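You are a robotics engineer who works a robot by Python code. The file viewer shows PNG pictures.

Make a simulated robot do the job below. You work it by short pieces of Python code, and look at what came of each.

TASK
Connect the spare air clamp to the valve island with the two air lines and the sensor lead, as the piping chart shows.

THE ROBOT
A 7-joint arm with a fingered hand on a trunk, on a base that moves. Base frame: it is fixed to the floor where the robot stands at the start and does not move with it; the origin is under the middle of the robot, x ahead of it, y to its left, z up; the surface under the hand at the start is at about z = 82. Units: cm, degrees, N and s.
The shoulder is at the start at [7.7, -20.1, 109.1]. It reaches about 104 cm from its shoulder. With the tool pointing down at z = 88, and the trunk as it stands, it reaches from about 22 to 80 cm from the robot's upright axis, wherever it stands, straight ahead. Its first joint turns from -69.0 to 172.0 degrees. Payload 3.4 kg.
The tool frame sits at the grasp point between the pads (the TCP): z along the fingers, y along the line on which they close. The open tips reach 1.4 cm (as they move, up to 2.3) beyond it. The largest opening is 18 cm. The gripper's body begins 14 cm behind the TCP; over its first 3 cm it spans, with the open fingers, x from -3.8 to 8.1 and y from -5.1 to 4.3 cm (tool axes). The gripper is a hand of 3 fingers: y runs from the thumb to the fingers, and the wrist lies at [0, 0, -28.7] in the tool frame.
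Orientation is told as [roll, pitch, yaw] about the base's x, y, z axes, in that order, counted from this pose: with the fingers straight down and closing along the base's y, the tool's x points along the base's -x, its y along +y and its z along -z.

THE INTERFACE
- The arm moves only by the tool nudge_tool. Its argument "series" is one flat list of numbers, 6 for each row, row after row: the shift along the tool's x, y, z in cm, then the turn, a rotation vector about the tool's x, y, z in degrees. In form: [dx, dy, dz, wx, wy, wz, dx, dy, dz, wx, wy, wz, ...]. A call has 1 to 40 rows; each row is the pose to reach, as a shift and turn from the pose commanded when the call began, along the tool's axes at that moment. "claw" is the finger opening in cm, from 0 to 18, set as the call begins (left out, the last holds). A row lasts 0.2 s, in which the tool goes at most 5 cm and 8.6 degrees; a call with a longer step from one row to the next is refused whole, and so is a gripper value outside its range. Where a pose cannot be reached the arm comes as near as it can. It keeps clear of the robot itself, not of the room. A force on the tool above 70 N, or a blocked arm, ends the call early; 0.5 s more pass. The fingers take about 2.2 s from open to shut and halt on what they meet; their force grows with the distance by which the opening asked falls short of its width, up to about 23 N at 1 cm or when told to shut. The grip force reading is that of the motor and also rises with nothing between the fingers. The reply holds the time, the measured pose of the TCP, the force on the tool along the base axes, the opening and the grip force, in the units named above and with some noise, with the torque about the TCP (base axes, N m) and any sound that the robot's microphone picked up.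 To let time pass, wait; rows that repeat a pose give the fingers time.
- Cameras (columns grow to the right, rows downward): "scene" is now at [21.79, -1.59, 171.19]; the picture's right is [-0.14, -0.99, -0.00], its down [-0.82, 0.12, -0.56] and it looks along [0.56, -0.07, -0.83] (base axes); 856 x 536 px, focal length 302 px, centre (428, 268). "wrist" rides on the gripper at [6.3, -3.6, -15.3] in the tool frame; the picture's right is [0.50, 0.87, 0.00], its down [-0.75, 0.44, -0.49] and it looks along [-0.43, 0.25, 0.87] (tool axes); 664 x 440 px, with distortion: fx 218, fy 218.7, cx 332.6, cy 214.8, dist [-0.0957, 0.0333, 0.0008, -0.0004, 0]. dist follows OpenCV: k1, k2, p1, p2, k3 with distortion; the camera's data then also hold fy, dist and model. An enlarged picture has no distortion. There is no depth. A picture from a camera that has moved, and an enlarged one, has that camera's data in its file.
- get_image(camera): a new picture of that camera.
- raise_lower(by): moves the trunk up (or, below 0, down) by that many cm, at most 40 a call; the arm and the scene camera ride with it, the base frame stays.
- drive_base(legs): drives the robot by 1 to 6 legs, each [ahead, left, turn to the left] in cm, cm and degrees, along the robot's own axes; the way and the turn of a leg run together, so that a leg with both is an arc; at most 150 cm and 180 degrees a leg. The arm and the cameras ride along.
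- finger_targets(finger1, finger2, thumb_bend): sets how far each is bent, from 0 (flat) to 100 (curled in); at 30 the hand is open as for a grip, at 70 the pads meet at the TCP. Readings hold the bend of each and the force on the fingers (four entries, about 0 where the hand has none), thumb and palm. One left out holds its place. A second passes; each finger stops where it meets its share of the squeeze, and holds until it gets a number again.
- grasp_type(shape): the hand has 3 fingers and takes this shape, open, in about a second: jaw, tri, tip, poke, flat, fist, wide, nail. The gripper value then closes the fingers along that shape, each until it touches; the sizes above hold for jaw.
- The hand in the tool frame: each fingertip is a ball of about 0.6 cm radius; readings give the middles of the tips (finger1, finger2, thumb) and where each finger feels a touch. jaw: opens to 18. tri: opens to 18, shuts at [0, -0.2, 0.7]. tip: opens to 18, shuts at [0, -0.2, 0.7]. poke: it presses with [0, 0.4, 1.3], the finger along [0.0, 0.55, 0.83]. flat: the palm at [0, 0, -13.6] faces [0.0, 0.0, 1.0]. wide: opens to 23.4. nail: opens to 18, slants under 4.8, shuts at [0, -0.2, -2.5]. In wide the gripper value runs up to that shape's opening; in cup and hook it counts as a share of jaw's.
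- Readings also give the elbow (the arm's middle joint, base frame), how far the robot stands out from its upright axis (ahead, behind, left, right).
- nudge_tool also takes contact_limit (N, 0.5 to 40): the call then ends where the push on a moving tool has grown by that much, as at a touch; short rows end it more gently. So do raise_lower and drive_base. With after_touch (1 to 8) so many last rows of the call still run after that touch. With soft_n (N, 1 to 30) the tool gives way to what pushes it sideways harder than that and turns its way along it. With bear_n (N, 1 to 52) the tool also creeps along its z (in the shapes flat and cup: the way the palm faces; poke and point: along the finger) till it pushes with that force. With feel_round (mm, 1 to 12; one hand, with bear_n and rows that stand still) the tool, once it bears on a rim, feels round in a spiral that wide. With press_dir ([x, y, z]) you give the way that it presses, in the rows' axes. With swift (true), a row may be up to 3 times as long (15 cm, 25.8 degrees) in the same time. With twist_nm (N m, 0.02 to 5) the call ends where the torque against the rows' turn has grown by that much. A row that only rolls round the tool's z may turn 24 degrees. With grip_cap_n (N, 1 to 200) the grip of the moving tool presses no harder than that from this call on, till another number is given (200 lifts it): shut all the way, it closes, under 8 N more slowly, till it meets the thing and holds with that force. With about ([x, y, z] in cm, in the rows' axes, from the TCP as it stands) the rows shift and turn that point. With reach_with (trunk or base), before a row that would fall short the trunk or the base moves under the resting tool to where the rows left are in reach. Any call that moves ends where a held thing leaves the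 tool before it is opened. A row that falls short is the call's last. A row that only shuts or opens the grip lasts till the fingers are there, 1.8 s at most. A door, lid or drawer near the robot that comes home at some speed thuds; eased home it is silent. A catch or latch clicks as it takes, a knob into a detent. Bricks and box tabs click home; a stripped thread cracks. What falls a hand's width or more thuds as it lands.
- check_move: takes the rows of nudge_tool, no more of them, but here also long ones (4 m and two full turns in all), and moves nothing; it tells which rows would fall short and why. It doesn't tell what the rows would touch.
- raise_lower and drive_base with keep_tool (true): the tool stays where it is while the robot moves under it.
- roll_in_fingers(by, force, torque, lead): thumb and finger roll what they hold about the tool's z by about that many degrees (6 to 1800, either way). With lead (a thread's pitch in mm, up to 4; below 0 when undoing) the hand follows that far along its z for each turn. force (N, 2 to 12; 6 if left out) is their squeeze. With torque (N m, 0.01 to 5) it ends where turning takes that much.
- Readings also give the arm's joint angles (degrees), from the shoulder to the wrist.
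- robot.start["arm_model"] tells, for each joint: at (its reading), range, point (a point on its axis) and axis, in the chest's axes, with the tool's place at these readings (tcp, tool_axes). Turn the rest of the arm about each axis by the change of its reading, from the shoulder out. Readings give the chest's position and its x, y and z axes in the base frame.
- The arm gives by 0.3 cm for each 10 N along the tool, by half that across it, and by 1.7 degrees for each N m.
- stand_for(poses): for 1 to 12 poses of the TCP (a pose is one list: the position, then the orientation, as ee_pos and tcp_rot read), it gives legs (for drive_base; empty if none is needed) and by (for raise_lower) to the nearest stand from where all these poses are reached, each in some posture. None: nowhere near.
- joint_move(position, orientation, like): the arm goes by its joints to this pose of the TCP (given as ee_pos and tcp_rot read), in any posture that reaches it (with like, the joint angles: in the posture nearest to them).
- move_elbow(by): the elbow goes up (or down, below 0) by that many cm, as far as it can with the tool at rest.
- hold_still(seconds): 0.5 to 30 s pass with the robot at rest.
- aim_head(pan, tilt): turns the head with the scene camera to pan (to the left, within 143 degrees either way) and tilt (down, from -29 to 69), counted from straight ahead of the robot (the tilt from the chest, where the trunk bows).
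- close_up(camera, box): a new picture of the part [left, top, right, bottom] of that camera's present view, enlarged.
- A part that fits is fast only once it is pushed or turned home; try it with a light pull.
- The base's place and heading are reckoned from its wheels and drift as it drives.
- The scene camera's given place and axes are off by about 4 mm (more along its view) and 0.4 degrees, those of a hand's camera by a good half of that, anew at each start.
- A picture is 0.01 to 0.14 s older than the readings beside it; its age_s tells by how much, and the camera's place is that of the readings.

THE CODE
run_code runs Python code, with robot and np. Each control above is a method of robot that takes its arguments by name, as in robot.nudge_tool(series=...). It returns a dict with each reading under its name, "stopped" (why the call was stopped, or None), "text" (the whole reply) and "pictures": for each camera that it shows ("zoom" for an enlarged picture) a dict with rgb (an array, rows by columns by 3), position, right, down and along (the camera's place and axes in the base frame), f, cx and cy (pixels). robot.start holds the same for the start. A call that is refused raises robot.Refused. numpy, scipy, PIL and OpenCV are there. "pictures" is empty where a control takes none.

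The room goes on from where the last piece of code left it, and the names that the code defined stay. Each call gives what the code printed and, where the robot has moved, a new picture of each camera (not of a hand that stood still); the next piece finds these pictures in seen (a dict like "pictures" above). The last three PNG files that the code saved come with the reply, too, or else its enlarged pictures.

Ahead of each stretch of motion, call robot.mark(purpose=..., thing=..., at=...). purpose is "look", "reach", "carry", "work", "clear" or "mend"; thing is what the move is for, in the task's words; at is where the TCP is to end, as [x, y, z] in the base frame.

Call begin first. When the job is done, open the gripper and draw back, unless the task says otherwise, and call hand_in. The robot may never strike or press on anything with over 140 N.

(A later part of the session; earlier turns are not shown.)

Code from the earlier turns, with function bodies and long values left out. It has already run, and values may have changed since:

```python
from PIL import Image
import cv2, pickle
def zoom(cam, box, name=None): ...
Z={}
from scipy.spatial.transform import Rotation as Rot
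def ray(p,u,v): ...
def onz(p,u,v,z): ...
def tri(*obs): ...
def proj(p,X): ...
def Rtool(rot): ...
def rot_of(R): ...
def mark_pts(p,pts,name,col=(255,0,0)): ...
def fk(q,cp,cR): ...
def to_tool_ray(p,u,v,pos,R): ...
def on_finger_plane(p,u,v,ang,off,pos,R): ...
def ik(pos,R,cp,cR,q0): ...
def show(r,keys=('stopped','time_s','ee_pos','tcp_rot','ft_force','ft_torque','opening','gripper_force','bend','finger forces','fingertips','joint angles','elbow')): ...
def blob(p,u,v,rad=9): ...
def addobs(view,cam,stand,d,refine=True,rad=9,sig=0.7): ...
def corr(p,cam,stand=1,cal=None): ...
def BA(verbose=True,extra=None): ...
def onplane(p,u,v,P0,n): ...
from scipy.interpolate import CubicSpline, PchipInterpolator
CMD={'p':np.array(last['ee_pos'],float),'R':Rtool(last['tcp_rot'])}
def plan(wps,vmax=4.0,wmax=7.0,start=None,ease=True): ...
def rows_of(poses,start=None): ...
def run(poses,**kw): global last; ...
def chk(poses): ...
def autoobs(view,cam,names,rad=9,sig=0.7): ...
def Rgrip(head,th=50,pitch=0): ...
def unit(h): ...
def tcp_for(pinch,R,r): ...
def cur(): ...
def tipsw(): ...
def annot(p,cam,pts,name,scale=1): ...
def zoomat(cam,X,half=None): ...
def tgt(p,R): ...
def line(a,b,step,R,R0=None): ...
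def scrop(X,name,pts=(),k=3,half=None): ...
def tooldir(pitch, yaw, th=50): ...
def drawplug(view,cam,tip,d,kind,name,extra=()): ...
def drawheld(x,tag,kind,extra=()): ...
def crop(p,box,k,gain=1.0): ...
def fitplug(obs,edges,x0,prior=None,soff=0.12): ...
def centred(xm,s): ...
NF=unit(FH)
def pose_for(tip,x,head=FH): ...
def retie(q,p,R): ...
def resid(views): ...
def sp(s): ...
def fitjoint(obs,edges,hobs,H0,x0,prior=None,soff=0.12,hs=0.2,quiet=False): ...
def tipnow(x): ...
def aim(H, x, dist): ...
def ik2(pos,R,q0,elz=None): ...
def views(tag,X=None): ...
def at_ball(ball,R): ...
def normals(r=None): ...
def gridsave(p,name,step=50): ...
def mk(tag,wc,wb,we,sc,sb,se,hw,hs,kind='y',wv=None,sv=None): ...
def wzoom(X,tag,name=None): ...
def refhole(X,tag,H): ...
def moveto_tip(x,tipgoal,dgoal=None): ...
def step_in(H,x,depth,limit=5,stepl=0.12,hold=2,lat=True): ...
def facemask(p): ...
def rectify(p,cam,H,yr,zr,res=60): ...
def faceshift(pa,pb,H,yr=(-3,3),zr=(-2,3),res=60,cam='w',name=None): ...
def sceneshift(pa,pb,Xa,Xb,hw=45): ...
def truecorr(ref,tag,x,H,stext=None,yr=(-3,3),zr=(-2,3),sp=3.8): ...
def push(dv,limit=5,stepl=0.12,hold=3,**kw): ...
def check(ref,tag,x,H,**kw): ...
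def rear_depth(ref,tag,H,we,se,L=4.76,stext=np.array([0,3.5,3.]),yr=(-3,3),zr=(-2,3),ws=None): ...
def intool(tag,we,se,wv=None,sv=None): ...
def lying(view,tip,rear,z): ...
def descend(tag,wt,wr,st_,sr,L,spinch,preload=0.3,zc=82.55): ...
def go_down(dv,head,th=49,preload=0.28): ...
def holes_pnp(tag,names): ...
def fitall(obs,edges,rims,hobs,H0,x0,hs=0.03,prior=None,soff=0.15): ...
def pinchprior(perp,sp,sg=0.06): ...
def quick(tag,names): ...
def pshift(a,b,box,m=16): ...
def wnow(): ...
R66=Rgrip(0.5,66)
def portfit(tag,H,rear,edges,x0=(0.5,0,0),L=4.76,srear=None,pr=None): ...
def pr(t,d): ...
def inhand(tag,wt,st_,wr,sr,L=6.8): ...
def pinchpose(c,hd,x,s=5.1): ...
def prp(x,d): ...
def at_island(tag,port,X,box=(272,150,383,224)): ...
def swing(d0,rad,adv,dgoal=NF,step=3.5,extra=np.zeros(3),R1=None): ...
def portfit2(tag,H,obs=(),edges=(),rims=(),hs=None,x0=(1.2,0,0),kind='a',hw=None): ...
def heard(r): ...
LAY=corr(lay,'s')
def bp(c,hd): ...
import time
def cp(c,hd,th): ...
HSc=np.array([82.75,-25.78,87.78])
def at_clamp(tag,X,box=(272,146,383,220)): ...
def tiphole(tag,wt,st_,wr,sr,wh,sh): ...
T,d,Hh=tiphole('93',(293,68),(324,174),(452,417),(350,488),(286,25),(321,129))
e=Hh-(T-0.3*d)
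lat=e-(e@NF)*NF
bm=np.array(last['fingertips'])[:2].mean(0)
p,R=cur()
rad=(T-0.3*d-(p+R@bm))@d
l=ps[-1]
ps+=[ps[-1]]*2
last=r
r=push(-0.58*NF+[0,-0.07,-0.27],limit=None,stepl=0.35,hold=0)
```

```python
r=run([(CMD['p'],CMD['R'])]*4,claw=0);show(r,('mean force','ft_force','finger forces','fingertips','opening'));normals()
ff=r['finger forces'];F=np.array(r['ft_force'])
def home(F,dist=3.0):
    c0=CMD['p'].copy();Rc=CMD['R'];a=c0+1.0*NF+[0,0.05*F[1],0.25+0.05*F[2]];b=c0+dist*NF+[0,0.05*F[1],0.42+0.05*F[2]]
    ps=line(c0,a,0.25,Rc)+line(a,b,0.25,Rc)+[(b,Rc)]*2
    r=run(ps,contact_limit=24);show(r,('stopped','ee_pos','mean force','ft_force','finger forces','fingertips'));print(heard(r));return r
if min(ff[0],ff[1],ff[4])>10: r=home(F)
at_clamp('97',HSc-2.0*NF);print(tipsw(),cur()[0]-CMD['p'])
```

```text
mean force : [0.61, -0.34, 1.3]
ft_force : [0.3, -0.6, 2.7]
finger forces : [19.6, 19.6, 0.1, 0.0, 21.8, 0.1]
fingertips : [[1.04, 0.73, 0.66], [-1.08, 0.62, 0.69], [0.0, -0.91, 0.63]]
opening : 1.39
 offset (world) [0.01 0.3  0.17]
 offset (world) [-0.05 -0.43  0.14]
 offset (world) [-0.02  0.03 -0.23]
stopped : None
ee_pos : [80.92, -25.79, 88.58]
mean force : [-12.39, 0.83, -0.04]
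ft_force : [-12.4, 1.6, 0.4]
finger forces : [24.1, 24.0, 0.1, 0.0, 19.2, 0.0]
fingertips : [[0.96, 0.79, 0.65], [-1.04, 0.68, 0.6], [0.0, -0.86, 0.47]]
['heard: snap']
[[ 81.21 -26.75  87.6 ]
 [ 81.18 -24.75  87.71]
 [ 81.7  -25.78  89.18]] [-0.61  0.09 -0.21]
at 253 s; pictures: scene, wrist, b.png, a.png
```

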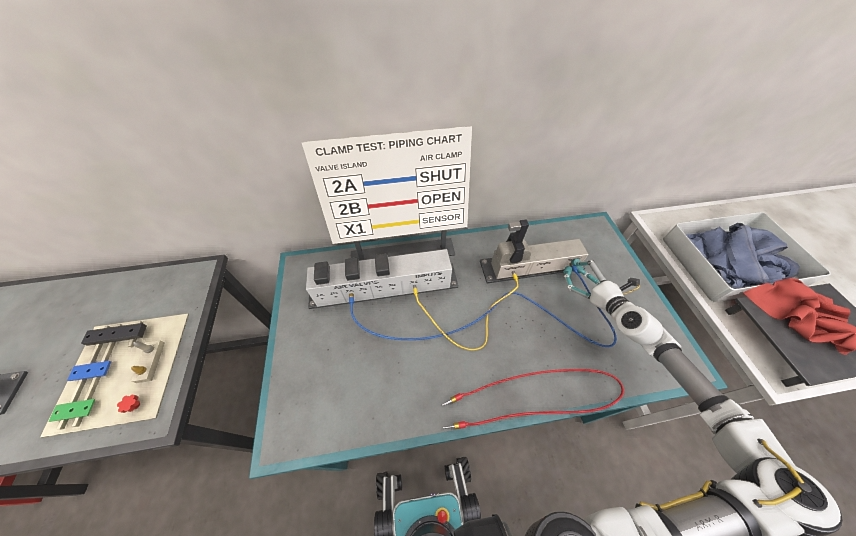

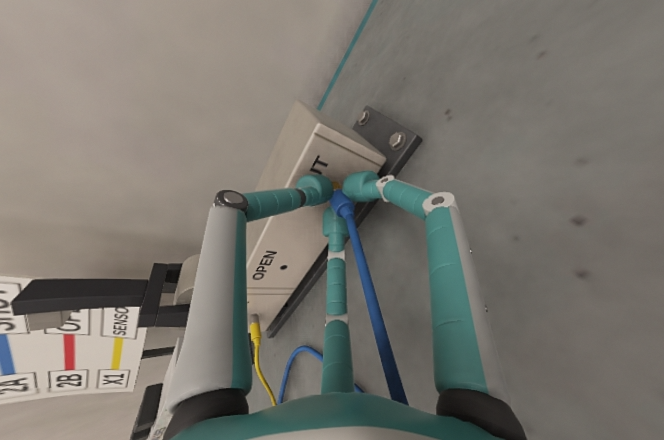

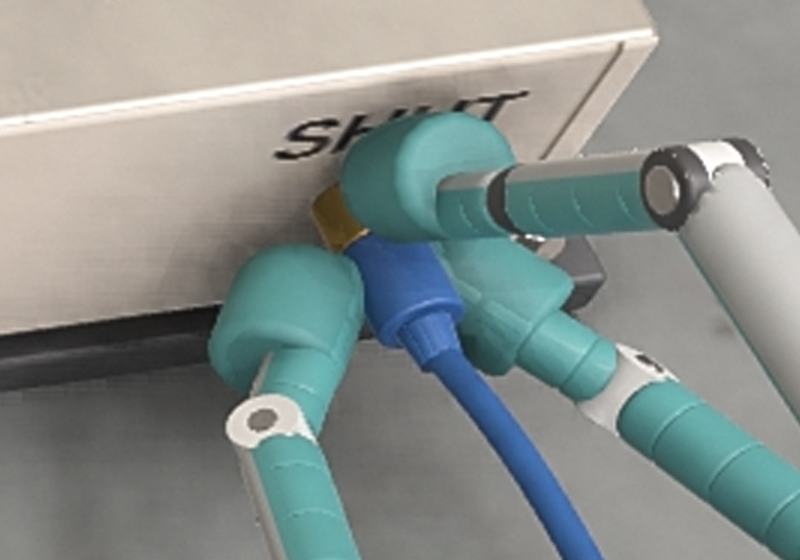

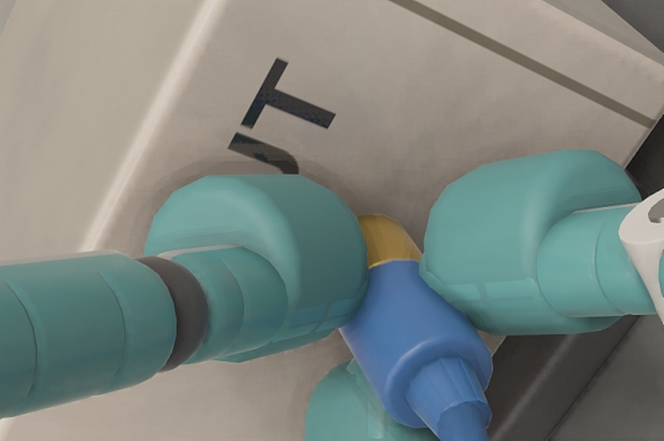

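```python
r=push(-1.12*NF+[0,0,-0.22],limit=None,stepl=0.28,hold=2);print(r['ee_pos'])
if r['mean force'][0]>2.8 and r['ee_pos'][0]>80.3:
    robot.mark(purpose='clear',thing='blue air line at SHUT',at=(CMD['p']+[-3.5,1,5]).tolist())
    r=run([(CMD['p']-0.1*NF,CMD['R'])]*3,claw=2.9);show(r,('ft_force','finger forces','fingertips'))
RED=zoom('scene',[425,335,645,445],'a.png')
Z['sr1']=scrop(np.array([47,23,82.8]),'b.png');Z['sr2']=scrop(np.array([41,23,82.8]),'c.png')
```

```text
stopped None | F [5.0, -1.65, 0.26] | fingers [22.7, 21.5, 0.0, 0.0, 19.2, 0.0] [[0.95, 0.72, 0.72], [-0.95, 0.63, 0.57], [0.06, -1.03, 0.59]]
[80.68, -25.68, 88.48]
ft_force : [-0.1, 0.3, 0.8]
finger forces : [0.1, 0.0, 0.1, 0.1, 0.1, 0.0]
fingertips : [[1.75, 1.12, 0.69], [-1.76, 0.94, 0.72], [-0.07, -2.17, 0.7]]
at 258 s; pictures: scene, wrist, a.png, b.png, c.png
```

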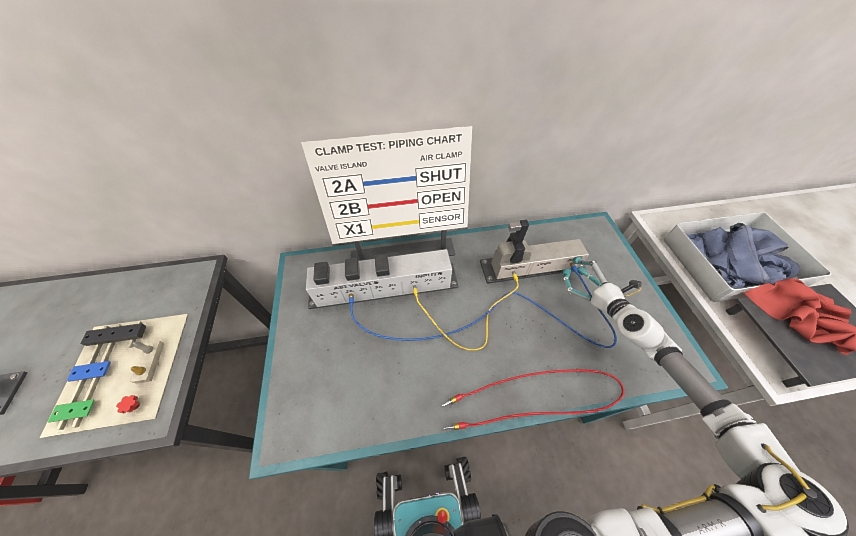

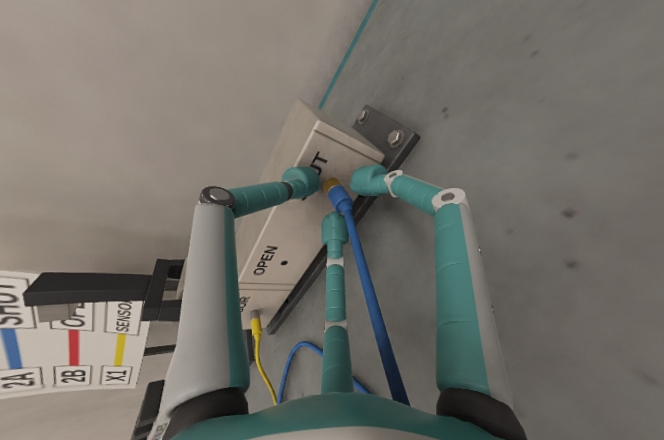

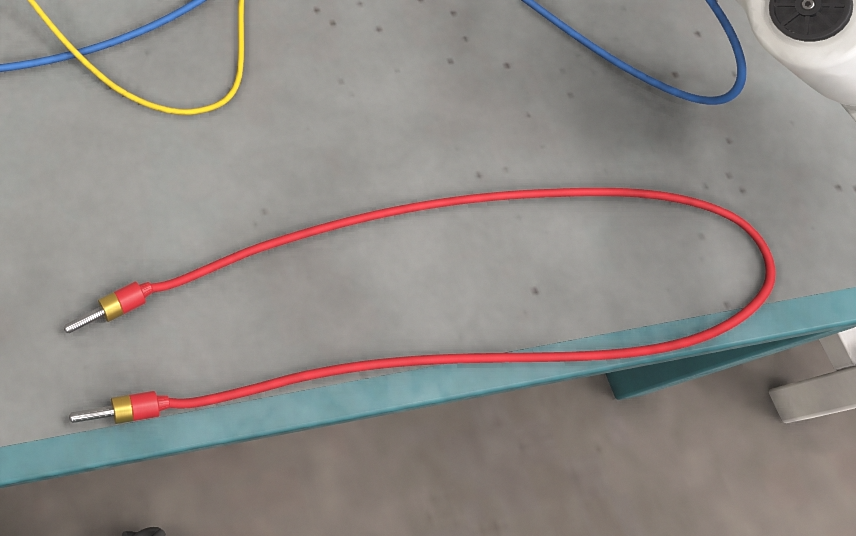

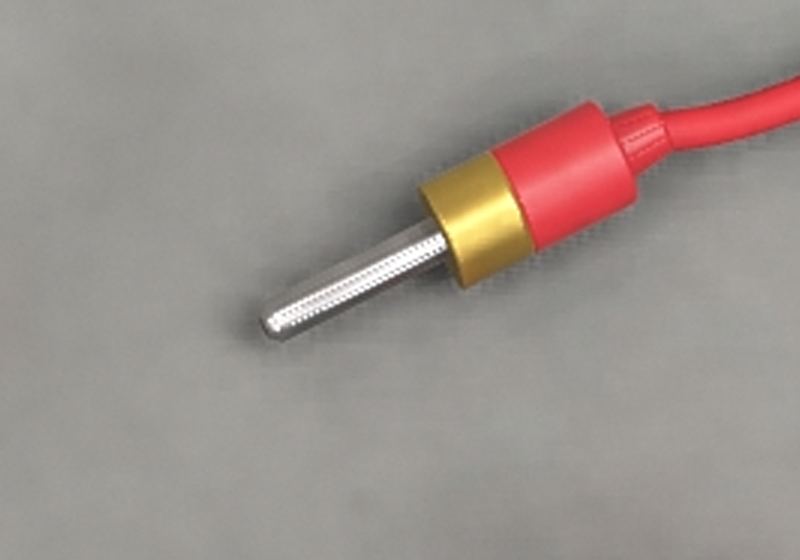

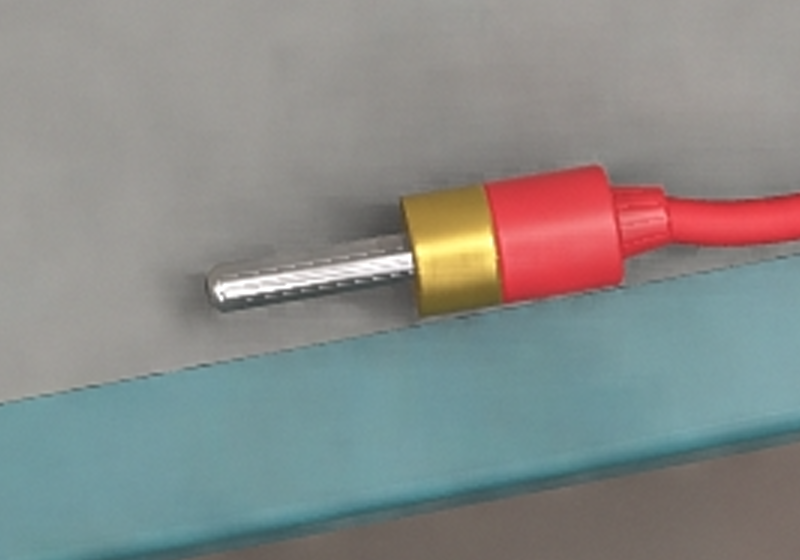

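```python
from scipy.interpolate import splprep,splev
import matplotlib
def trace(q,px,z=82.25,n=None,ds=3.0):
    P=np.array([onz(q,u,v,z) for u,v in px])[:,:2];tck,_=splprep(P.T,s=0.02*len(P));t=np.linspace(0,1,2000);C=np.array(splev(t,tck)).T
    s=np.r_[0,np.cumsum(np.linalg.norm(np.diff(C,axis=0),axis=1))];n=n or int(round(s[-1]/ds))
    return np.array([np.interp(np.linspace(0,s[-1],n+1),s,C[:,k]) for k in (0,1)]).T,s[-1]
qR=corr(RED,'s')
redpx=[(151,288),(180,281),(220,262),(270,243),(330,226),(400,210),(480,198),(570,191),(650,194),(715,208),(755,235),(771,270),(757,305),(720,331),(660,349),(590,355),(500,357),(420,361),(350,368),(290,380),(230,396),(195,402),(168,402)]
red,Lr=trace(qR,redpx);print('red',Lr,red.round(1).tolist())
print('edge',[onz(qR,u,v,81.95).round(1) for u,v in [(0,486),(300,431),(600,372),(850,330)]])
q0=corr(robot.start['pictures']['scene'],'s',stand=0)
bl0=[(522,568),(570,561),(620,544),(680,518),(740,490),(820,455),(890,420),(960,396),(1015,387),(1060,396),(1082,422),(1074,455),(1035,486),(970,509),(880,529),(800,547),(700,577),(640,594),(580,604),(535,606)]
blue0,Lb=trace(q0,[(200+u/3,180+v/3) for u,v in bl0]);print('blue',Lb,blue0.round(1).tolist())
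bl1=[(57,138),(62,170),(90,199),(140,216),(200,222),(260,218),(320,206),(380,183),(420,155),(455,124),(485,110),(520,122),(570,157),(620,200),(655,250),(668,300)]
blue1,_=trace(LAY,bl1);print(blue1.round(1).tolist())
```

```text
Traceback (most recent call last):
  File "code165", line 2, in <module>
    import matplotlib
ModuleNotFoundError: No module named 'matplotlib'
at 258 s; pictures: none, as the robot has not moved
```

```python
from scipy.interpolate import splprep,splev
def trace(q,px,z=82.25,n=None,ds=3.0):
    P=np.array([onz(q,u,v,z) for u,v in px])[:,:2];tck,_=splprep(P.T,s=0.02*len(P));t=np.linspace(0,1,2000);C=np.array(splev(t,tck)).T
    s=np.r_[0,np.cumsum(np.linalg.norm(np.diff(C,axis=0),axis=1))];n=n or int(round(s[-1]/ds))
    return np.array([np.interp(np.linspace(0,s[-1],n+1),s,C[:,k]) for k in (0,1)]).T,s[-1]
qR=corr(RED,'s')
redpx=[(151,288),(180,281),(220,262),(270,243),(330,226),(400,210),(480,198),(570,191),(650,194),(715,208),(755,235),(771,270),(757,305),(720,331),(660,349),(590,355),(500,357),(420,361),(350,368),(290,380),(230,396),(195,402),(168,402)]
red,Lr=trace(qR,redpx);print('red',Lr,red.round(1).tolist())
print('edge',[onz(qR,u,v,81.95).round(1) for u,v in [(0,486),(300,431),(600,372),(850,330)]])
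q0=corr(robot.start['pictures']['scene'],'s',stand=0)
bl0=[(522,568),(570,561),(620,544),(680,518),(740,490),(820,455),(890,420),(960,396),(1015,387),(1060,396),(1082,422),(1074,455),(1035,486),(970,509),(880,529),(800,547),(700,577),(640,594),(580,604),(535,606)]
blue0,Lb=trace(q0,[(200+u/3,180+v/3) for u,v in bl0]);print('blue',Lb,blue0.round(1).tolist())
bl1=[(57,138),(62,170),(90,199),(140,216),(200,222),(260,218),(320,206),(380,183),(420,155),(455,124),(485,110),(520,122),(570,157),(620,200),(655,250),(668,300)]
blue1,_=trace(LAY,bl1);print(blue1.round(1).tolist())
```

```text
red 94.17058568426513 [[48.4, 18.6], [49.1, 15.6], [49.7, 12.6], [50.2, 9.6], [50.5, 6.6], [50.8, 3.6], [50.9, 0.6], [51.0, -2.5], [51.0, -5.5], [50.9, -8.6], [50.8, -11.6], [50.5, -14.6], [49.9, -17.6], [49.0, -20.5], [47.6, -23.2], [45.6, -25.4], [42.7, -25.4], [40.7, -23.1], [39.7, -20.3], [39.3, -17.3], [39.3, -14.3], [39.6, -11.2], [40.0, -8.2], [40.4, -5.2], [40.8, -2.2], [41.1, 0.8], [41.3, 3.8], [41.3, 6.9], [41.3, 9.9], [41.2, 13.0], [41.1, 16.0], [41.2, 19.0]]
edge [array([38.2, 31. , 82. ]), array([38.3, 10.6, 82. ]), array([ 38.6, -10.8,  82. ]), array([ 38.4, -29.2,  82. ])]
blue 124.10107278443988 [[49.0, 9.2], [48.8, 6.1], [49.1, 3.1], [49.7, 0.2], [50.5, -2.7], [51.4, -5.6], [52.2, -8.6], [53.0, -11.5], [53.7, -14.4], [54.5, -17.3], [55.4, -20.2], [56.3, -23.1], [57.3, -26.0], [58.3, -28.9], [59.1, -31.7], [59.9, -34.7], [60.4, -37.7], [60.5, -40.7], [60.3, -43.7], [59.6, -46.6], [57.9, -49.1], [55.0, -49.6], [52.4, -48.2], [50.6, -45.8], [49.5, -43.0], [48.7, -40.0], [48.3, -37.0], [48.0, -34.0], [47.8, -31.0], [47.7, -28.0], [47.5, -25.0], [47.3, -21.9], [47.1, -18.9], [46.7, -15.9], [46.3, -12.9], [45.9, -9.9], [45.5, -6.9], [45.1, -3.9], [44.8, -0.9], [44.8, 2.1], [44.9, 5.1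], [45.2, 8.1]]
[[81.6, 48.8], [78.7, 48.8], [75.9, 47.6], [73.6, 45.8], [71.7, 43.4], [70.2, 40.8], [69.2, 38.0], [68.4, 35.1], [67.9, 32.1], [67.5, 29.2], [67.3, 26.2], [67.2, 23.2], [67.3, 20.2], [67.6, 17.2], [68.1, 14.2], [68.9, 11.4], [69.9, 8.5], [71.2, 5.9], [72.8, 3.3], [74.5, 0.8], [76.1, -1.7], [76.9, -4.6], [76.4, -7.5], [74.8, -10.0], [72.6, -12.1], [70.1, -13.8], [67.6, -15.4], [65.0, -16.9], [62.3, -18.2], [59.4, -19.1], [56.5, -19.6], [53.5, -19.4], [50.6, -18.5]]
at 258 s; pictures: none, as the robot has not moved
```

```python
def skew(v):
    z=np.zeros(len(v));return np.array([[z,-v[:,2],v[:,1]],[v[:,2],z,-v[:,0]],[-v[:,1],v[:,0],z]]).transpose(2,0,1)
class Rod:
    """node 0 = pinch point of the held plug; lengths in cm, forces in units of line weight per cm"""
    def __init__(s,rest,lam,mu=0.6,mplug=18,kbase=0.12,gj=0.8,edge=38.5):
        e0=(rest[1]-rest[0])/np.linalg.norm(rest[1]-rest[0]);e1=(rest[-1]-rest[-2])/np.linalg.norm(rest[-1]-rest[-2])
        P=np.vstack([rest[0]-1.6*e0,rest,rest[-1]+3.0*e1]);s.P0=P;d=np.diff(P,axis=0);s.l=np.linalg.norm(d,axis=1);s.n=len(s.l)
        h=np.unwrap(np.arctan2(d[:,1],d[:,0]));s.h0=h[0];s.Q=Rot.from_euler('z',np.r_[0,np.diff(h)][:,None]).as_matrix()
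        s.th=np.zeros((s.n,3));EI=mu*lam**3;s.K=np.tile(np.array([gj,1,1])*EI/3.0,(s.n,1));s.K[0]=EI*kbase*np.array([3,1,1])
        s.w=np.r_[np.full(s.n-1,3.0),mplug];s.mu=mu;s.edge=edge;s.base=(np.r_[P[0],0.],Rot.from_euler('z',s.h0).as_matrix());s.x=s.fk(s.th)[0];s.N=s.w.copy();s.fix=None
    def fk(s,th):
        E=Rot.from_rotvec(th).as_matrix();R=s.base[1];p=s.base[0];X=[];Rs=[];O=[]
        for j in range(s.n):
            R=R@s.Q[j]@E[j];O.append(p);p=p+R[:,0]*s.l[j];X.append(p);Rs.append(R)
        return np.array(X),np.array(Rs),np.array(O)
    def ext(s,X,Xp,eps=0.03,kc=60.):
        pen=np.minimum(X[:,2],0)*s.sup;dxy=X[:,:2]-Xp[:,:2];r=np.sqrt((dxy**2).sum(1)+eps**2);f=s.mu*s.N
        E=(s.w*X[:,2]).sum()+.5*kc*(pen**2).sum()+(f*r).sum()
        g=np.c_[(f/r)[:,None]*dxy,s.w+kc*pen];H=np.c_[f/r,f/r,kc*((X[:,2]<0.03)&s.sup)+1e-3]
        wall=np.maximum(X[:,0]-s.edge+.3,0)*(~s.sup)*(X[:,2]<-.5);E+=.5*kc*(wall**2).sum();g[:,0]+=kc*wall;H[:,0]+=kc*(wall>0)
        if s.fix is not None:
            for i,T in s.fix: e=X[i]-T;E+=.5*400*e@e;g[i]+=400*e;H[i]+=400
        return E,g,H,-kc*pen
    def step(s,p,R,it=14):
        Xp=s.x;s.base=(np.array(p,float),R);s.sup=(Xp[:,0]>s.edge)&(Xp[:,2]>-.6);th=s.th.copy();lm=0.02
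        tri_=np.tril(np.ones((s.n,s.n)))
        def en(th):
            X,Rs,O=s.fk(th);return .5*(s.K*th*th).sum()+s.ext(X,Xp)[0]
        for k in range(it):
            X,Rs,O=s.fk(th);E,g,H,Nn=s.ext(X,Xp);E+=.5*(s.K*th*th).sum()
            S=skew(th);A=Rs@(np.eye(3)-.5*S+S@S/6)
            D=X[:,None,:]-O[None,:,:];J=np.cross(A.transpose(0,2,1)[None],D[:,:,None,:])*tri_[:,:,None,None]
            J=J.transpose(0,3,1,2).reshape(3*s.n,3*s.n)
            G=J.T@g.ravel()+(s.K*th).ravel();M=J.T@((H.ravel()[:,None]+lm)*J)+np.diag(s.K.ravel())
            d=-np.linalg.solve(M,G).reshape(-1,3);a=1.0
            while a>1e-3 and en(th+a*d)>E: a*=.4
            th=th+a*d
            if k>3: s.N=.6*s.N+.4*np.clip(s.ext(s.fk(th)[0],Xp)[3],0,40)
        s.th=th;s.x=s.fk(th)[0];return s.x
    def follow(s,path,ds=1.0):
        """path rows: x,y,z above table, plug heading, plug pitch"""
        path=np.array(path,float);L=np.r_[0,np.cumsum(np.linalg.norm(np.diff(path[:,:3],axis=0),axis=1)+.03*np.abs(np.diff(path[:,3]))+1e-3)];sp=PchipInterpolator(L,path);log=[]
        for t in np.linspace(0,L[-1],int(L[-1]/ds)+2)[1:]:
            v=sp(t);R=Rot.from_euler('ZY',[v[3]+180,v[4]],degrees=True).as_matrix();X=s.step(v[:3],R);log.append((v,X.copy(),np.degrees(s.th[0])))
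        return log
def plot(curves,name,k=8):
    im=np.full((int(70*k),int(125*k),3),255,np.uint8);f=lambda P:np.c_[(62-P[:,1])*k,(95-P[:,0])*k].round().astype(np.int32)
    cv2.polylines(im,[f(np.array([[38.5,62],[38.5,-60]]))],False,(0,160,160),2);cv2.polylines(im,[f(np.array([[82.3,62],[82.6,-30]]))],False,(90,90,90),2)
    for P,c in curves: cv2.polylines(im,[f(np.array(P)[:,:2])],False,c,2,cv2.LINE_AA)
    Image.fromarray(im).save(name);return im
t0=time.time();ims=[]
for lam in (10,14,19):
    rod=Rod(blue0,lam);b=rod.P0[0];h=np.degrees(rod.h0)-180;h=(h+180)%360-180
    rod.follow([[b[0],b[1],0,h,0],[58,18.6,0,107,0]])
    lg=rod.follow([[58,18.6,0,107,0],[57.6,20,2,106,0],[57.8,28,5,92,0],[61.5,40,6,58,0],[68.5,47.2,5.6,20,0],[76,47.8,5,0,0]]);print(lam,'rel',lg[-1][2])
    rod.K[0]*=100;lg=rod.follow([[76,47.8,5,0,0],[80,47.8,5,0,0]],ds=.5)
    ims.append(plot([(blue0,(200,200,255)),(blue1,(0,0,255)),(np.array([[50.6,-18.5],[45,-12],[43,-3],[44.3,7.8]]),(0,0,255)),(rod.x,(0,0,0))],'a.png',k=5))
Image.fromarray(np.vstack(ims)).save('a.png');print(time.time()-t0)
```

```text
10 rel [-0.1  22.08 42.1 ]
14 rel [-0.48 17.12 36.68]
19 rel [-0.65 12.74 32.09]
10.198978185653687
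at 258 s; pictures: a.png
```

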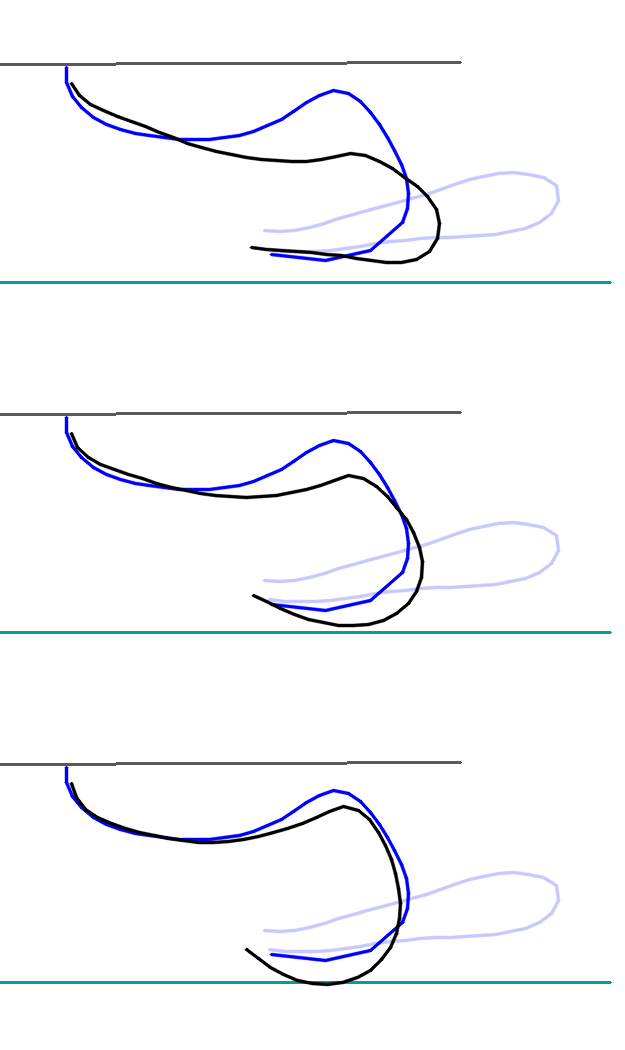

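```python
def sim(rest,path,lam=19,mplug=18,ax=None):
    rod=Rod(rest,lam,mplug=mplug);b=rod.P0[0];h=(np.degrees(rod.h0))%360-180
    lg=rod.follow([[b[0],b[1],0,h,0]]+path);return rod,lg
opts={
'r1->OPEN low':(red,[[49,20,2.5,100,0],[56,12,6,80,10],[65,-4,7,30,10],[72,-14,6,0,10],[77,-15.2,5,0,5]]),
'r1->OPEN via far':(red,[[50,20,3,100,0],[62,16,8,65,15],[73,2,9,25,15],[74,-11,7,0,10],[77,-15.2,5,0,5]]),
'r1->OPEN high':(red,[[50,20,4,100,0],[60,10,20,70,25],[70,-8,26,20,30],[73,-14,15,0,20],[77,-15.2,5,0,5]]),
'r2->2B':(red[::-1],[[42,21,4,88,0],[50,28,9,70,15],[62,40,8,45,15],[71,44,6,20,10],[77,43.7,5,10,5]]),
'r2->OPEN':(red[::-1],[[42,21,4,88,0],[50,10,17,65,20],[60,-10,20,20,20],[70,-20,13,0,15],[77,-15.2,5,0,5]]),
'r1->2B':(red,[[48.5,22,3,100,0],[54,31,6,80,10],[62,40,6,50,15],[71,44,6,20,10],[77,43.7,5,10,5]])}
ims=[];RES={}
for k,(rest,path) in opts.items():
    rod,lg=sim(rest,path);RES[k]=(rod,lg);n=len(lg)
    print(k,'free end',rod.x[-1].round(1),'min x',min(X[:,0].min() for v,X,t in lg).round(1),'min z',min(X[:,2].min() for v,X,t in lg).round(1),'rel max',np.abs([t for v,X,t in lg]).max(0).round(),'end',lg[-1][2].round())
    im=plot([(rest,(255,200,200))]+[(lg[i][1],(180,180,180)) for i in (n//4,n//2,3*n//4)]+[(rod.x,(255,0,0))],'a.png',k=5);cv2.putText(im,k,(10,25),0,.7,(0,0,0),2);ims.append(im)
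Image.fromarray(np.vstack([np.hstack(ims[i:i+2]) for i in (0,2,4)])).save('a.png')
```

```text
r1->OPEN low free end [43.1 21.5 -0.1] min x 29.3 min z -15.6 rel max [ 3. 14. 22.] end [3. 5. 3.]
r1->OPEN via far free end [41.2 21.5 -0.2] min x 30.1 min z -4.7 rel max [ 1. 13.  8.] end [1. 8. 7.]
r1->OPEN high free end [41.2 21.7 -0.2] min x 30.7 min z -4.6 rel max [ 2. 27.  7.] end [1. 8. 7.]
r2->2B free end [55.6 33.1 -0.2] min x 37.0 min z -0.4 rel max [ 0. 11. 19.] end [-0.  8. 19.]
r2->OPEN free end [48.1 19.5 -0.2] min x 35.5 min z -1.0 rel max [ 2. 27. 19.] end [-0.  9. -4.]
r1->2B free end [ 37.7  30.8 -56.2] min x 30.8 min z -56.2 rel max [ 3.  9. 23.] end [3. 7. 9.]
at 258 s; pictures: a.png
```

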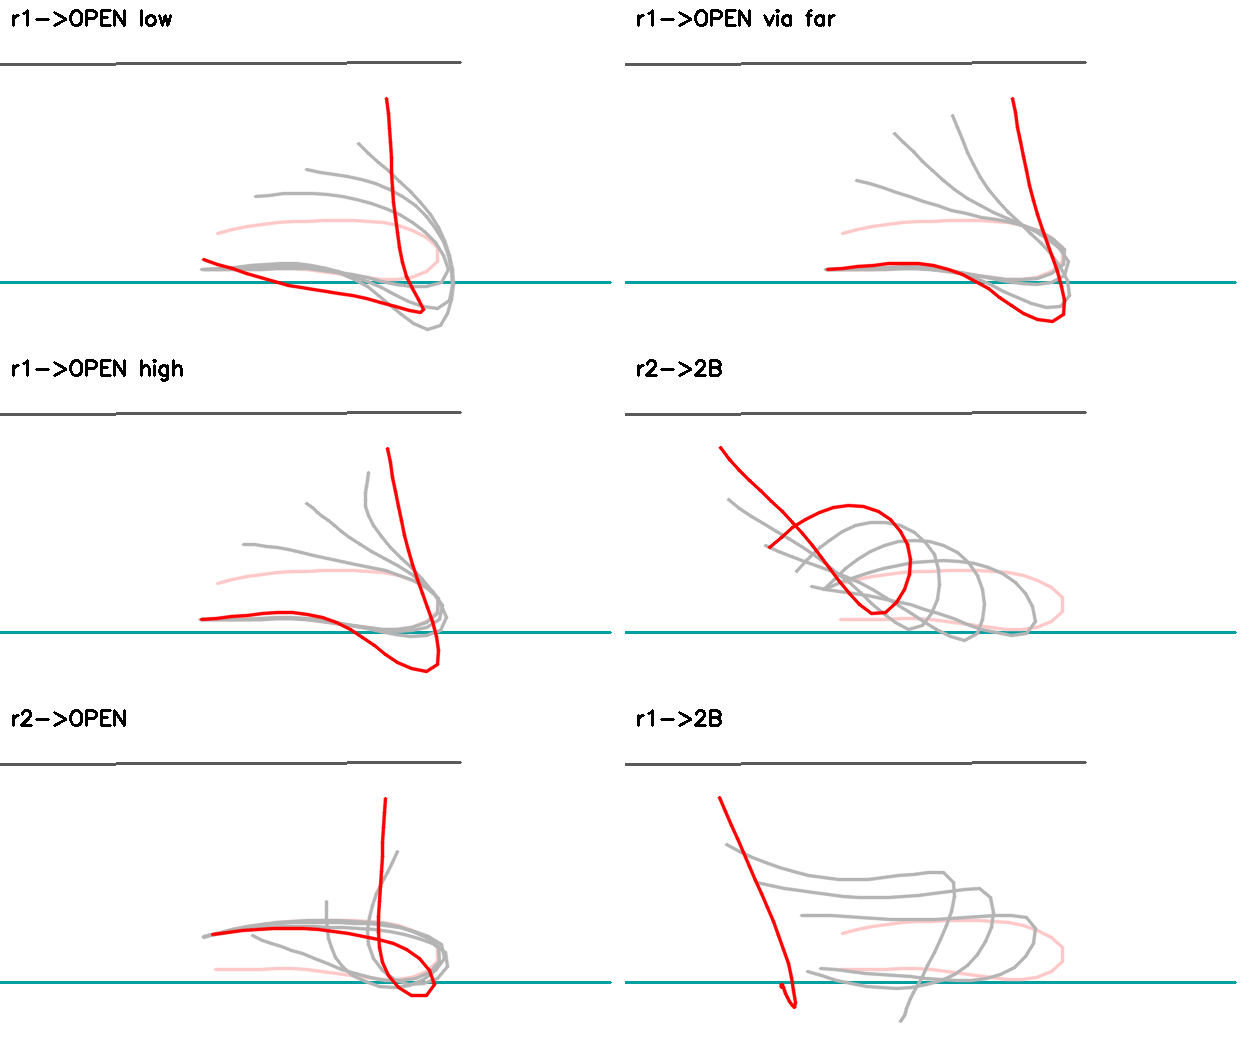

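```python
def sim(rest,path,lam=19,mplug=18,mu=0.6,ds=1.3):
    rod=Rod(rest,lam,mu=mu,mplug=mplug);b=rod.P0[0];h=(np.degrees(rod.h0))%360-180
    lg=rod.follow([[b[0],b[1],0,h,0]]+path,ds=ds);return rod,lg
opts={
'far':[[50,20,3,100,0],[62,16,8,65,15],[73,2,9,25,15],[74,-11,7,0,10],[77,-15.2,5,0,5]],
'far high right':[[50,20,4,100,0],[62,14,14,65,25],[76,0,26,25,35],[78,-20,30,0,40],[75,-24,18,-10,25],[74,-17,7,0,10],[77,-15.2,5,0,5]],
'right':[[50,20,3,100,0],[62,16,8,65,15],[73,2,10,25,15],[75,-18,11,-5,15],[74,-34,10,-30,15],[74,-22,7,-10,10],[77,-15.2,5,0,5]],
}
ims=[]
for k,path in opts.items():
  row=[]
  for lam,mp,mu in ((19,18,.6),(15,10,.8),(23,10,.35)):
    rod,lg=sim(red,path,lam,mp,mu);n=len(lg)
    print(k,lam,mp,mu,'free end',rod.x[-1].round(1),'min x',rod.x[:,0].min().round(1),'min z',rod.x[:,2].min().round(1),'rel max',np.abs([t for v,X,t in lg]).max(0).round(),'end',lg[-1][2].round())
    im=plot([(red,(255,200,200))]+[(lg[i][1],(180,180,180)) for i in (n//4,n//2,3*n//4)]+[(rod.x,(255,0,0))],'a.png',k=4);cv2.putText(im,k+' %d'%lam,(10,25),0,.7,(0,0,0),2);row.append(im)
  ims.append(np.hstack(row))
Image.fromarray(np.vstack(ims)).save('a.png')
```

```text
far 19 18 0.6 free end [41.2 21.6 -0.2] min x 30.7 min z -4.5 rel max [ 1. 13.  8.] end [1. 8. 7.]
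far 15 10 0.8 free end [41.2 21.9 -0.1] min x 37.3 min z -0.4 rel max [ 1. 17. 22.] end [ -0.  12. -19.]
far 23 10 0.35 free end [42.4 21.6 -0.1] min x 32.3 min z -10.6 rel max [ 2. 11. 11.] end [2. 5. 6.]
far high right 19 18 0.6 free end [41.4 22.3 -0.3] min x 31.7 min z -8.9 rel max [ 2. 26.  9.] end [2. 4. 7.]
far high right 15 10 0.8 free end [36.5 14.7 -1.3] min x 36.5 min z -1.3 rel max [11. 74. 47.] end [ -1.  16. -36.]
far high right 23 10 0.35 free end [41.6 23.1 -0.3] min x 33.0 min z -10.8 rel max [ 3. 19.  7.] end [3. 2. 2.]
right 19 18 0.6 free end [42.2 21.5 -0.2] min x 32.5 min z -11.1 rel max [ 3. 15. 12.] end [3. 5. 4.]
right 15 10 0.8 free end [41.2 21.9 -0.1] min x 33.0 min z -4.2 rel max [ 1. 19. 22.] end [ 1. 11. -6.]
right 23 10 0.35 free end [38.5 23.4 -2.8] min x 35.9 min z -14.6 rel max [ 4. 14. 14.] end [4. 9. 5.]
at 258 s; pictures: a.png
```

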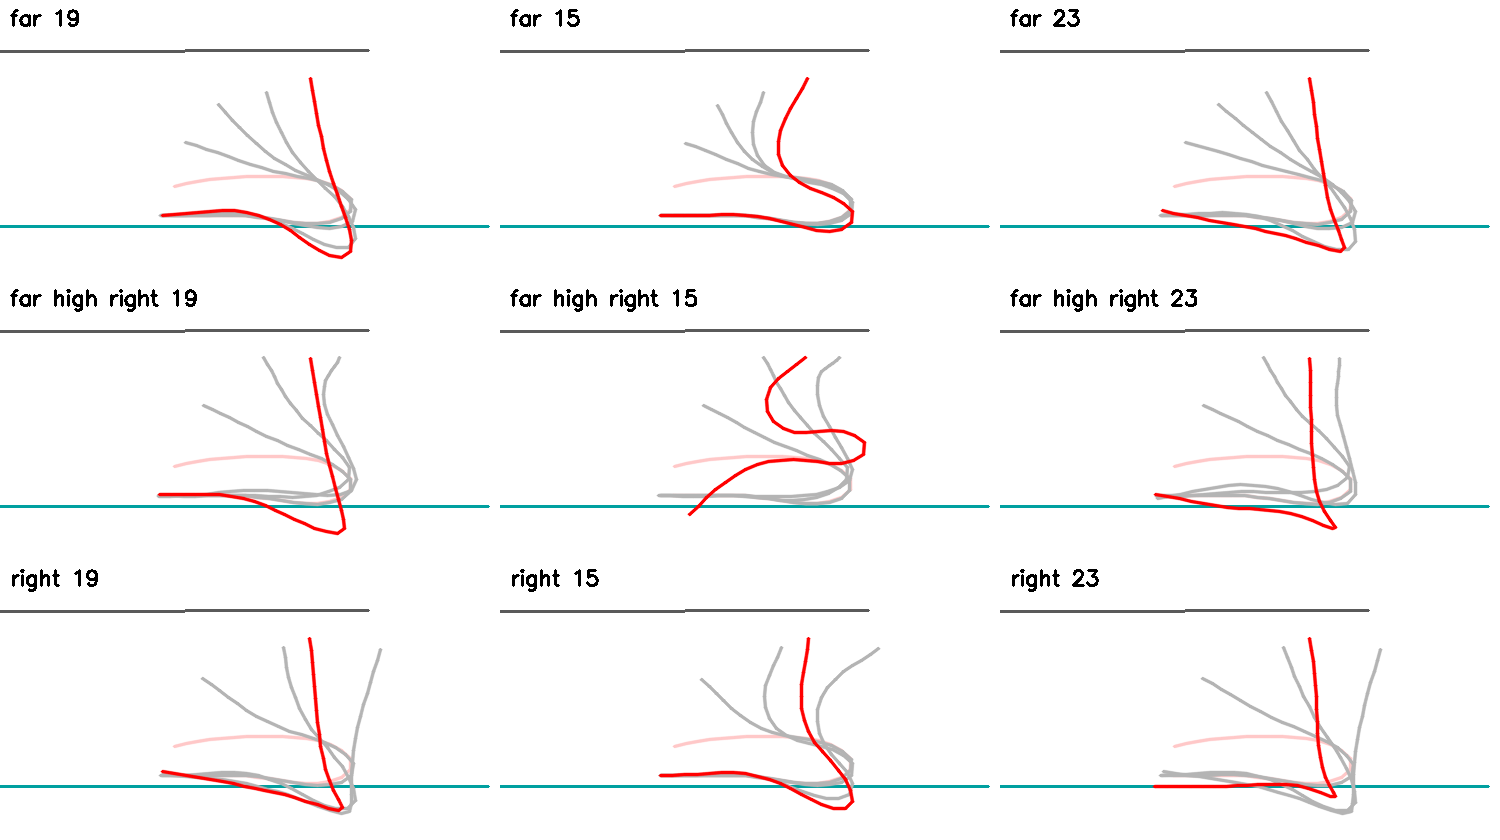

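```python
opts={
'lead':[[50,20,3,95,0],[63,18,6,50,10],[74,8,7,0,10],[75,-6,6,-25,10],[76,-13,5,-25,5],[77,-15.2,5,0,5]],
'pull':[[50,20.5,3,98,0],[64,22,7,60,12],[75,15,9,35,15],[76,3,8,5,15],[76,-10,6,-12,10],[77,-15.2,5,0,5]],
'pull2':[[52,20.5,3,95,0],[66,20,9,60,15],[76,17,14,40,20],[77,4,12,0,20],[76,-10,7,-20,10],[77,-15.2,5,0,5]],
}
ims=[]
for k,path in opts.items():
  row=[]
  for lam,mp,mu in ((19,18,.6),(17,10,.8),(23,10,.35)):
    rod,lg=sim(red,path,lam,mp,mu);n=len(lg)
    print(k,lam,mp,mu,'free end',rod.x[-1].round(1),'min x',rod.x[:,0].min().round(1),'min z',rod.x[:,2].min().round(1),'rel max',np.abs([t for v,X,t in lg]).max(0).round(),'end',lg[-1][2].round())
    im=plot([(red,(255,200,200))]+[(lg[i][1],(180,180,180)) for i in (n//4,n//2,3*n//4)]+[(rod.x,(255,0,0))],'a.png',k=4);cv2.putText(im,k+' %d'%lam,(10,25),0,.7,(0,0,0),2);row.append(im)
  ims.append(np.hstack(row))
Image.fromarray(np.vstack(ims)).save('a.png')
```

```text
lead 19 18 0.6 free end [41.2 22.  -0.2] min x 30.9 min z -3.4 rel max [ 1. 11. 14.] end [ 1. 10.  0.]
lead 17 10 0.8 free end [41.3 22.1 -0.1] min x 35.0 min z -1.5 rel max [ 1. 11. 15.] end [  0.  10. -15.]
lead 23 10 0.35 free end [41.6 22.2 -0.1] min x 31.5 min z -7.3 rel max [ 2. 11. 17.] end [2. 8. 3.]
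pull 19 18 0.6 free end [41.1 22.6 -0.2] min x 30.8 min z -3.4 rel max [ 1. 11.  7.] end [ 1. 10. -0.]
pull 17 10 0.8 free end [41.2 22.7 -0.1] min x 33.9 min z -1.4 rel max [ 1. 12. 14.] end [  0.  10. -14.]
pull 23 10 0.35 free end [41.3 24.3 -0.1] min x 31.2 min z -7.3 rel max [ 1. 10. 12.] end [1. 8. 3.]
pull2 19 18 0.6 free end [40.9 22.8 -0.2] min x 30.9 min z -3.5 rel max [ 2. 14.  8.] end [ 1. 10. -1.]
pull2 17 10 0.8 free end [40.9 23.  -0.1] min x 34.7 min z -0.8 rel max [ 2. 15. 16.] end [ -0.  11. -16.]
pull2 23 10 0.35 free end [41.2 25.4 -0.1] min x 31.6 min z -9.5 rel max [ 2. 14. 12.] end [2. 5. 4.]
at 258 s; pictures: a.png
```

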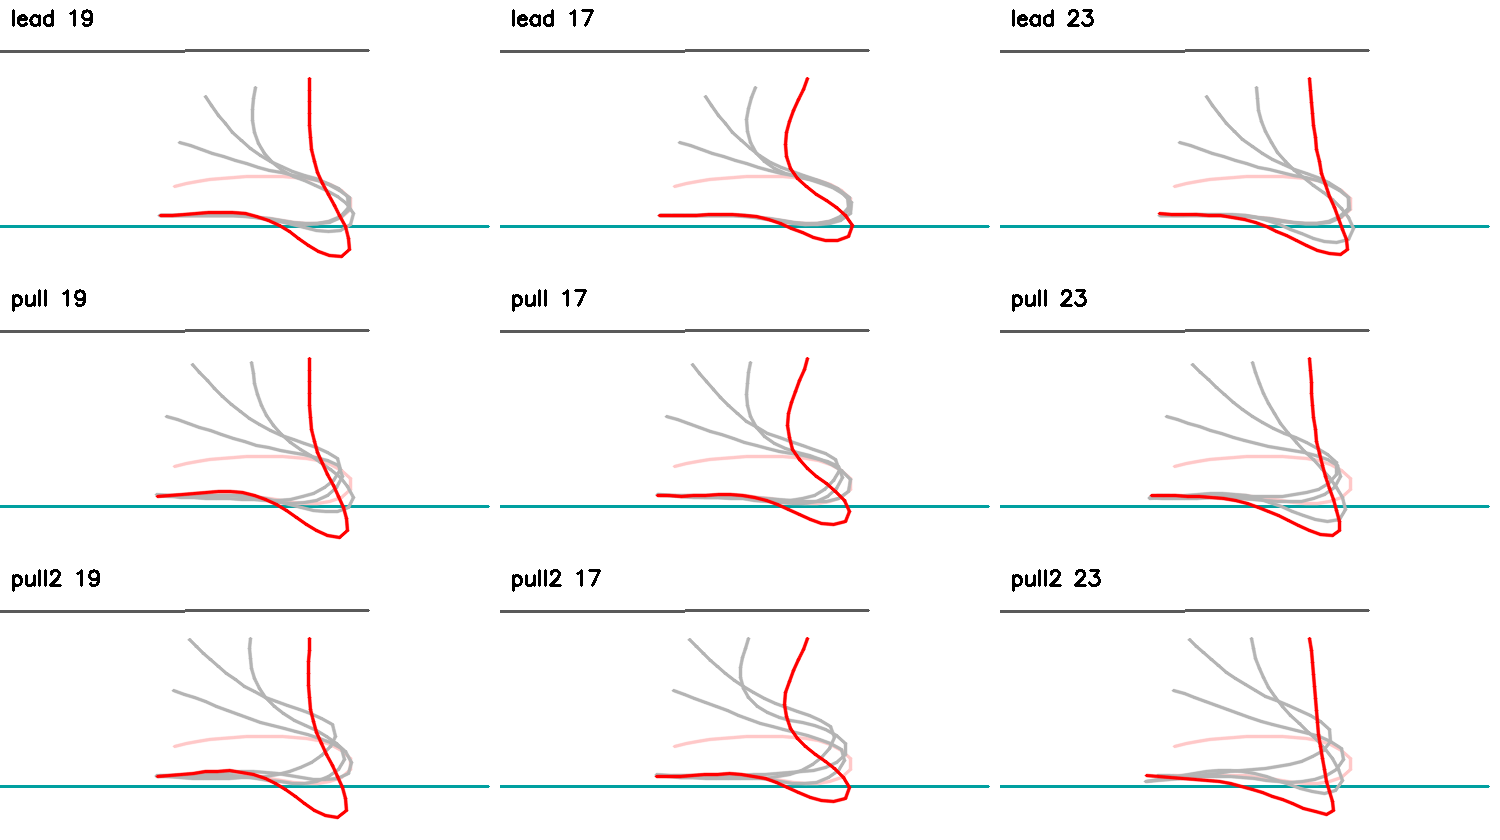

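```python
T,E,head=lying('sr1',(266,330),(663,130),82.8);lying('sr2',(208,291),(667,219),82.8)
bt=np.array([0,1.03,0.71])
g=(T+E)/2+unit(head)*(3.4-5.25);g[2]=82.7
Rg=Rgrip(head,49);b=g+np.array([0,0,2.6])-0.6*unit(head);p0=CMD['p'].copy()
A=plan([(p0+np.array([-0.7,0,2.0]),CMD['R']),(p0+np.array([-3.8,1.0,5.5]),Rgrip(4,61))],vmax=2.5,ease=False)
wps=[(p0+np.array([-0.7,0,2.0]),CMD['R']),(p0+np.array([-3.8,1.0,5.5]),Rgrip(4,61)),(np.array([62,-3,96.0]),Rgrip(55,52)),(b+[1.5,-2.0,3.5]-Rgrip(head-8,49)@bt,Rgrip(head-8,49)),(b-Rg@bt,Rg)]
ps=plan(wps,vmax=4.0,wmax=7.5);txt=robot.check_move(series=rows_of(ps))['text'];print(len(ps),txt)
if txt.startswith('every'):
    robot.mark(purpose='reach',thing='red air line, first plug',at=(g-Rg@bt).tolist())
    r=run(ps,claw=2.9);show(r,('stopped','ee_pos','tcp_rot','fingertips','joint angles','elbow'))
    views('98',g+1.6*unit(head))
```

```text
tip [46.66 25.11 82.8 ] rear [48.5  18.61 82.8 ] len 6.76 heading 105.8
tip [41.32 25.79 82.8 ] rear [41.21 19.03 82.8 ] len 6.76 heading 89.0
18 every row is in reach
fingertips at the last pose, as now bent (base frame): [[49.9, 20.1, 85.1], [46.5, 19.2, 85.1], [47.6, 21.6, 87.5]]
stopped : None
ee_pos : [48.18, 19.84, 86.5]
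tcp_rot : [-48.9, 0.0, -164.2]
fingertips : [[1.75, 1.12, 0.69], [-1.76, 0.94, 0.72], [-0.07, -2.17, 0.7]]
joint angles : [85.0, 80.8, -87.4, 120.2, -49.8, 65.7, -81.5]
elbow : [26.8, -24.3, 107.4]
at 262 s; pictures: scene, wrist, a.png, b.png
```

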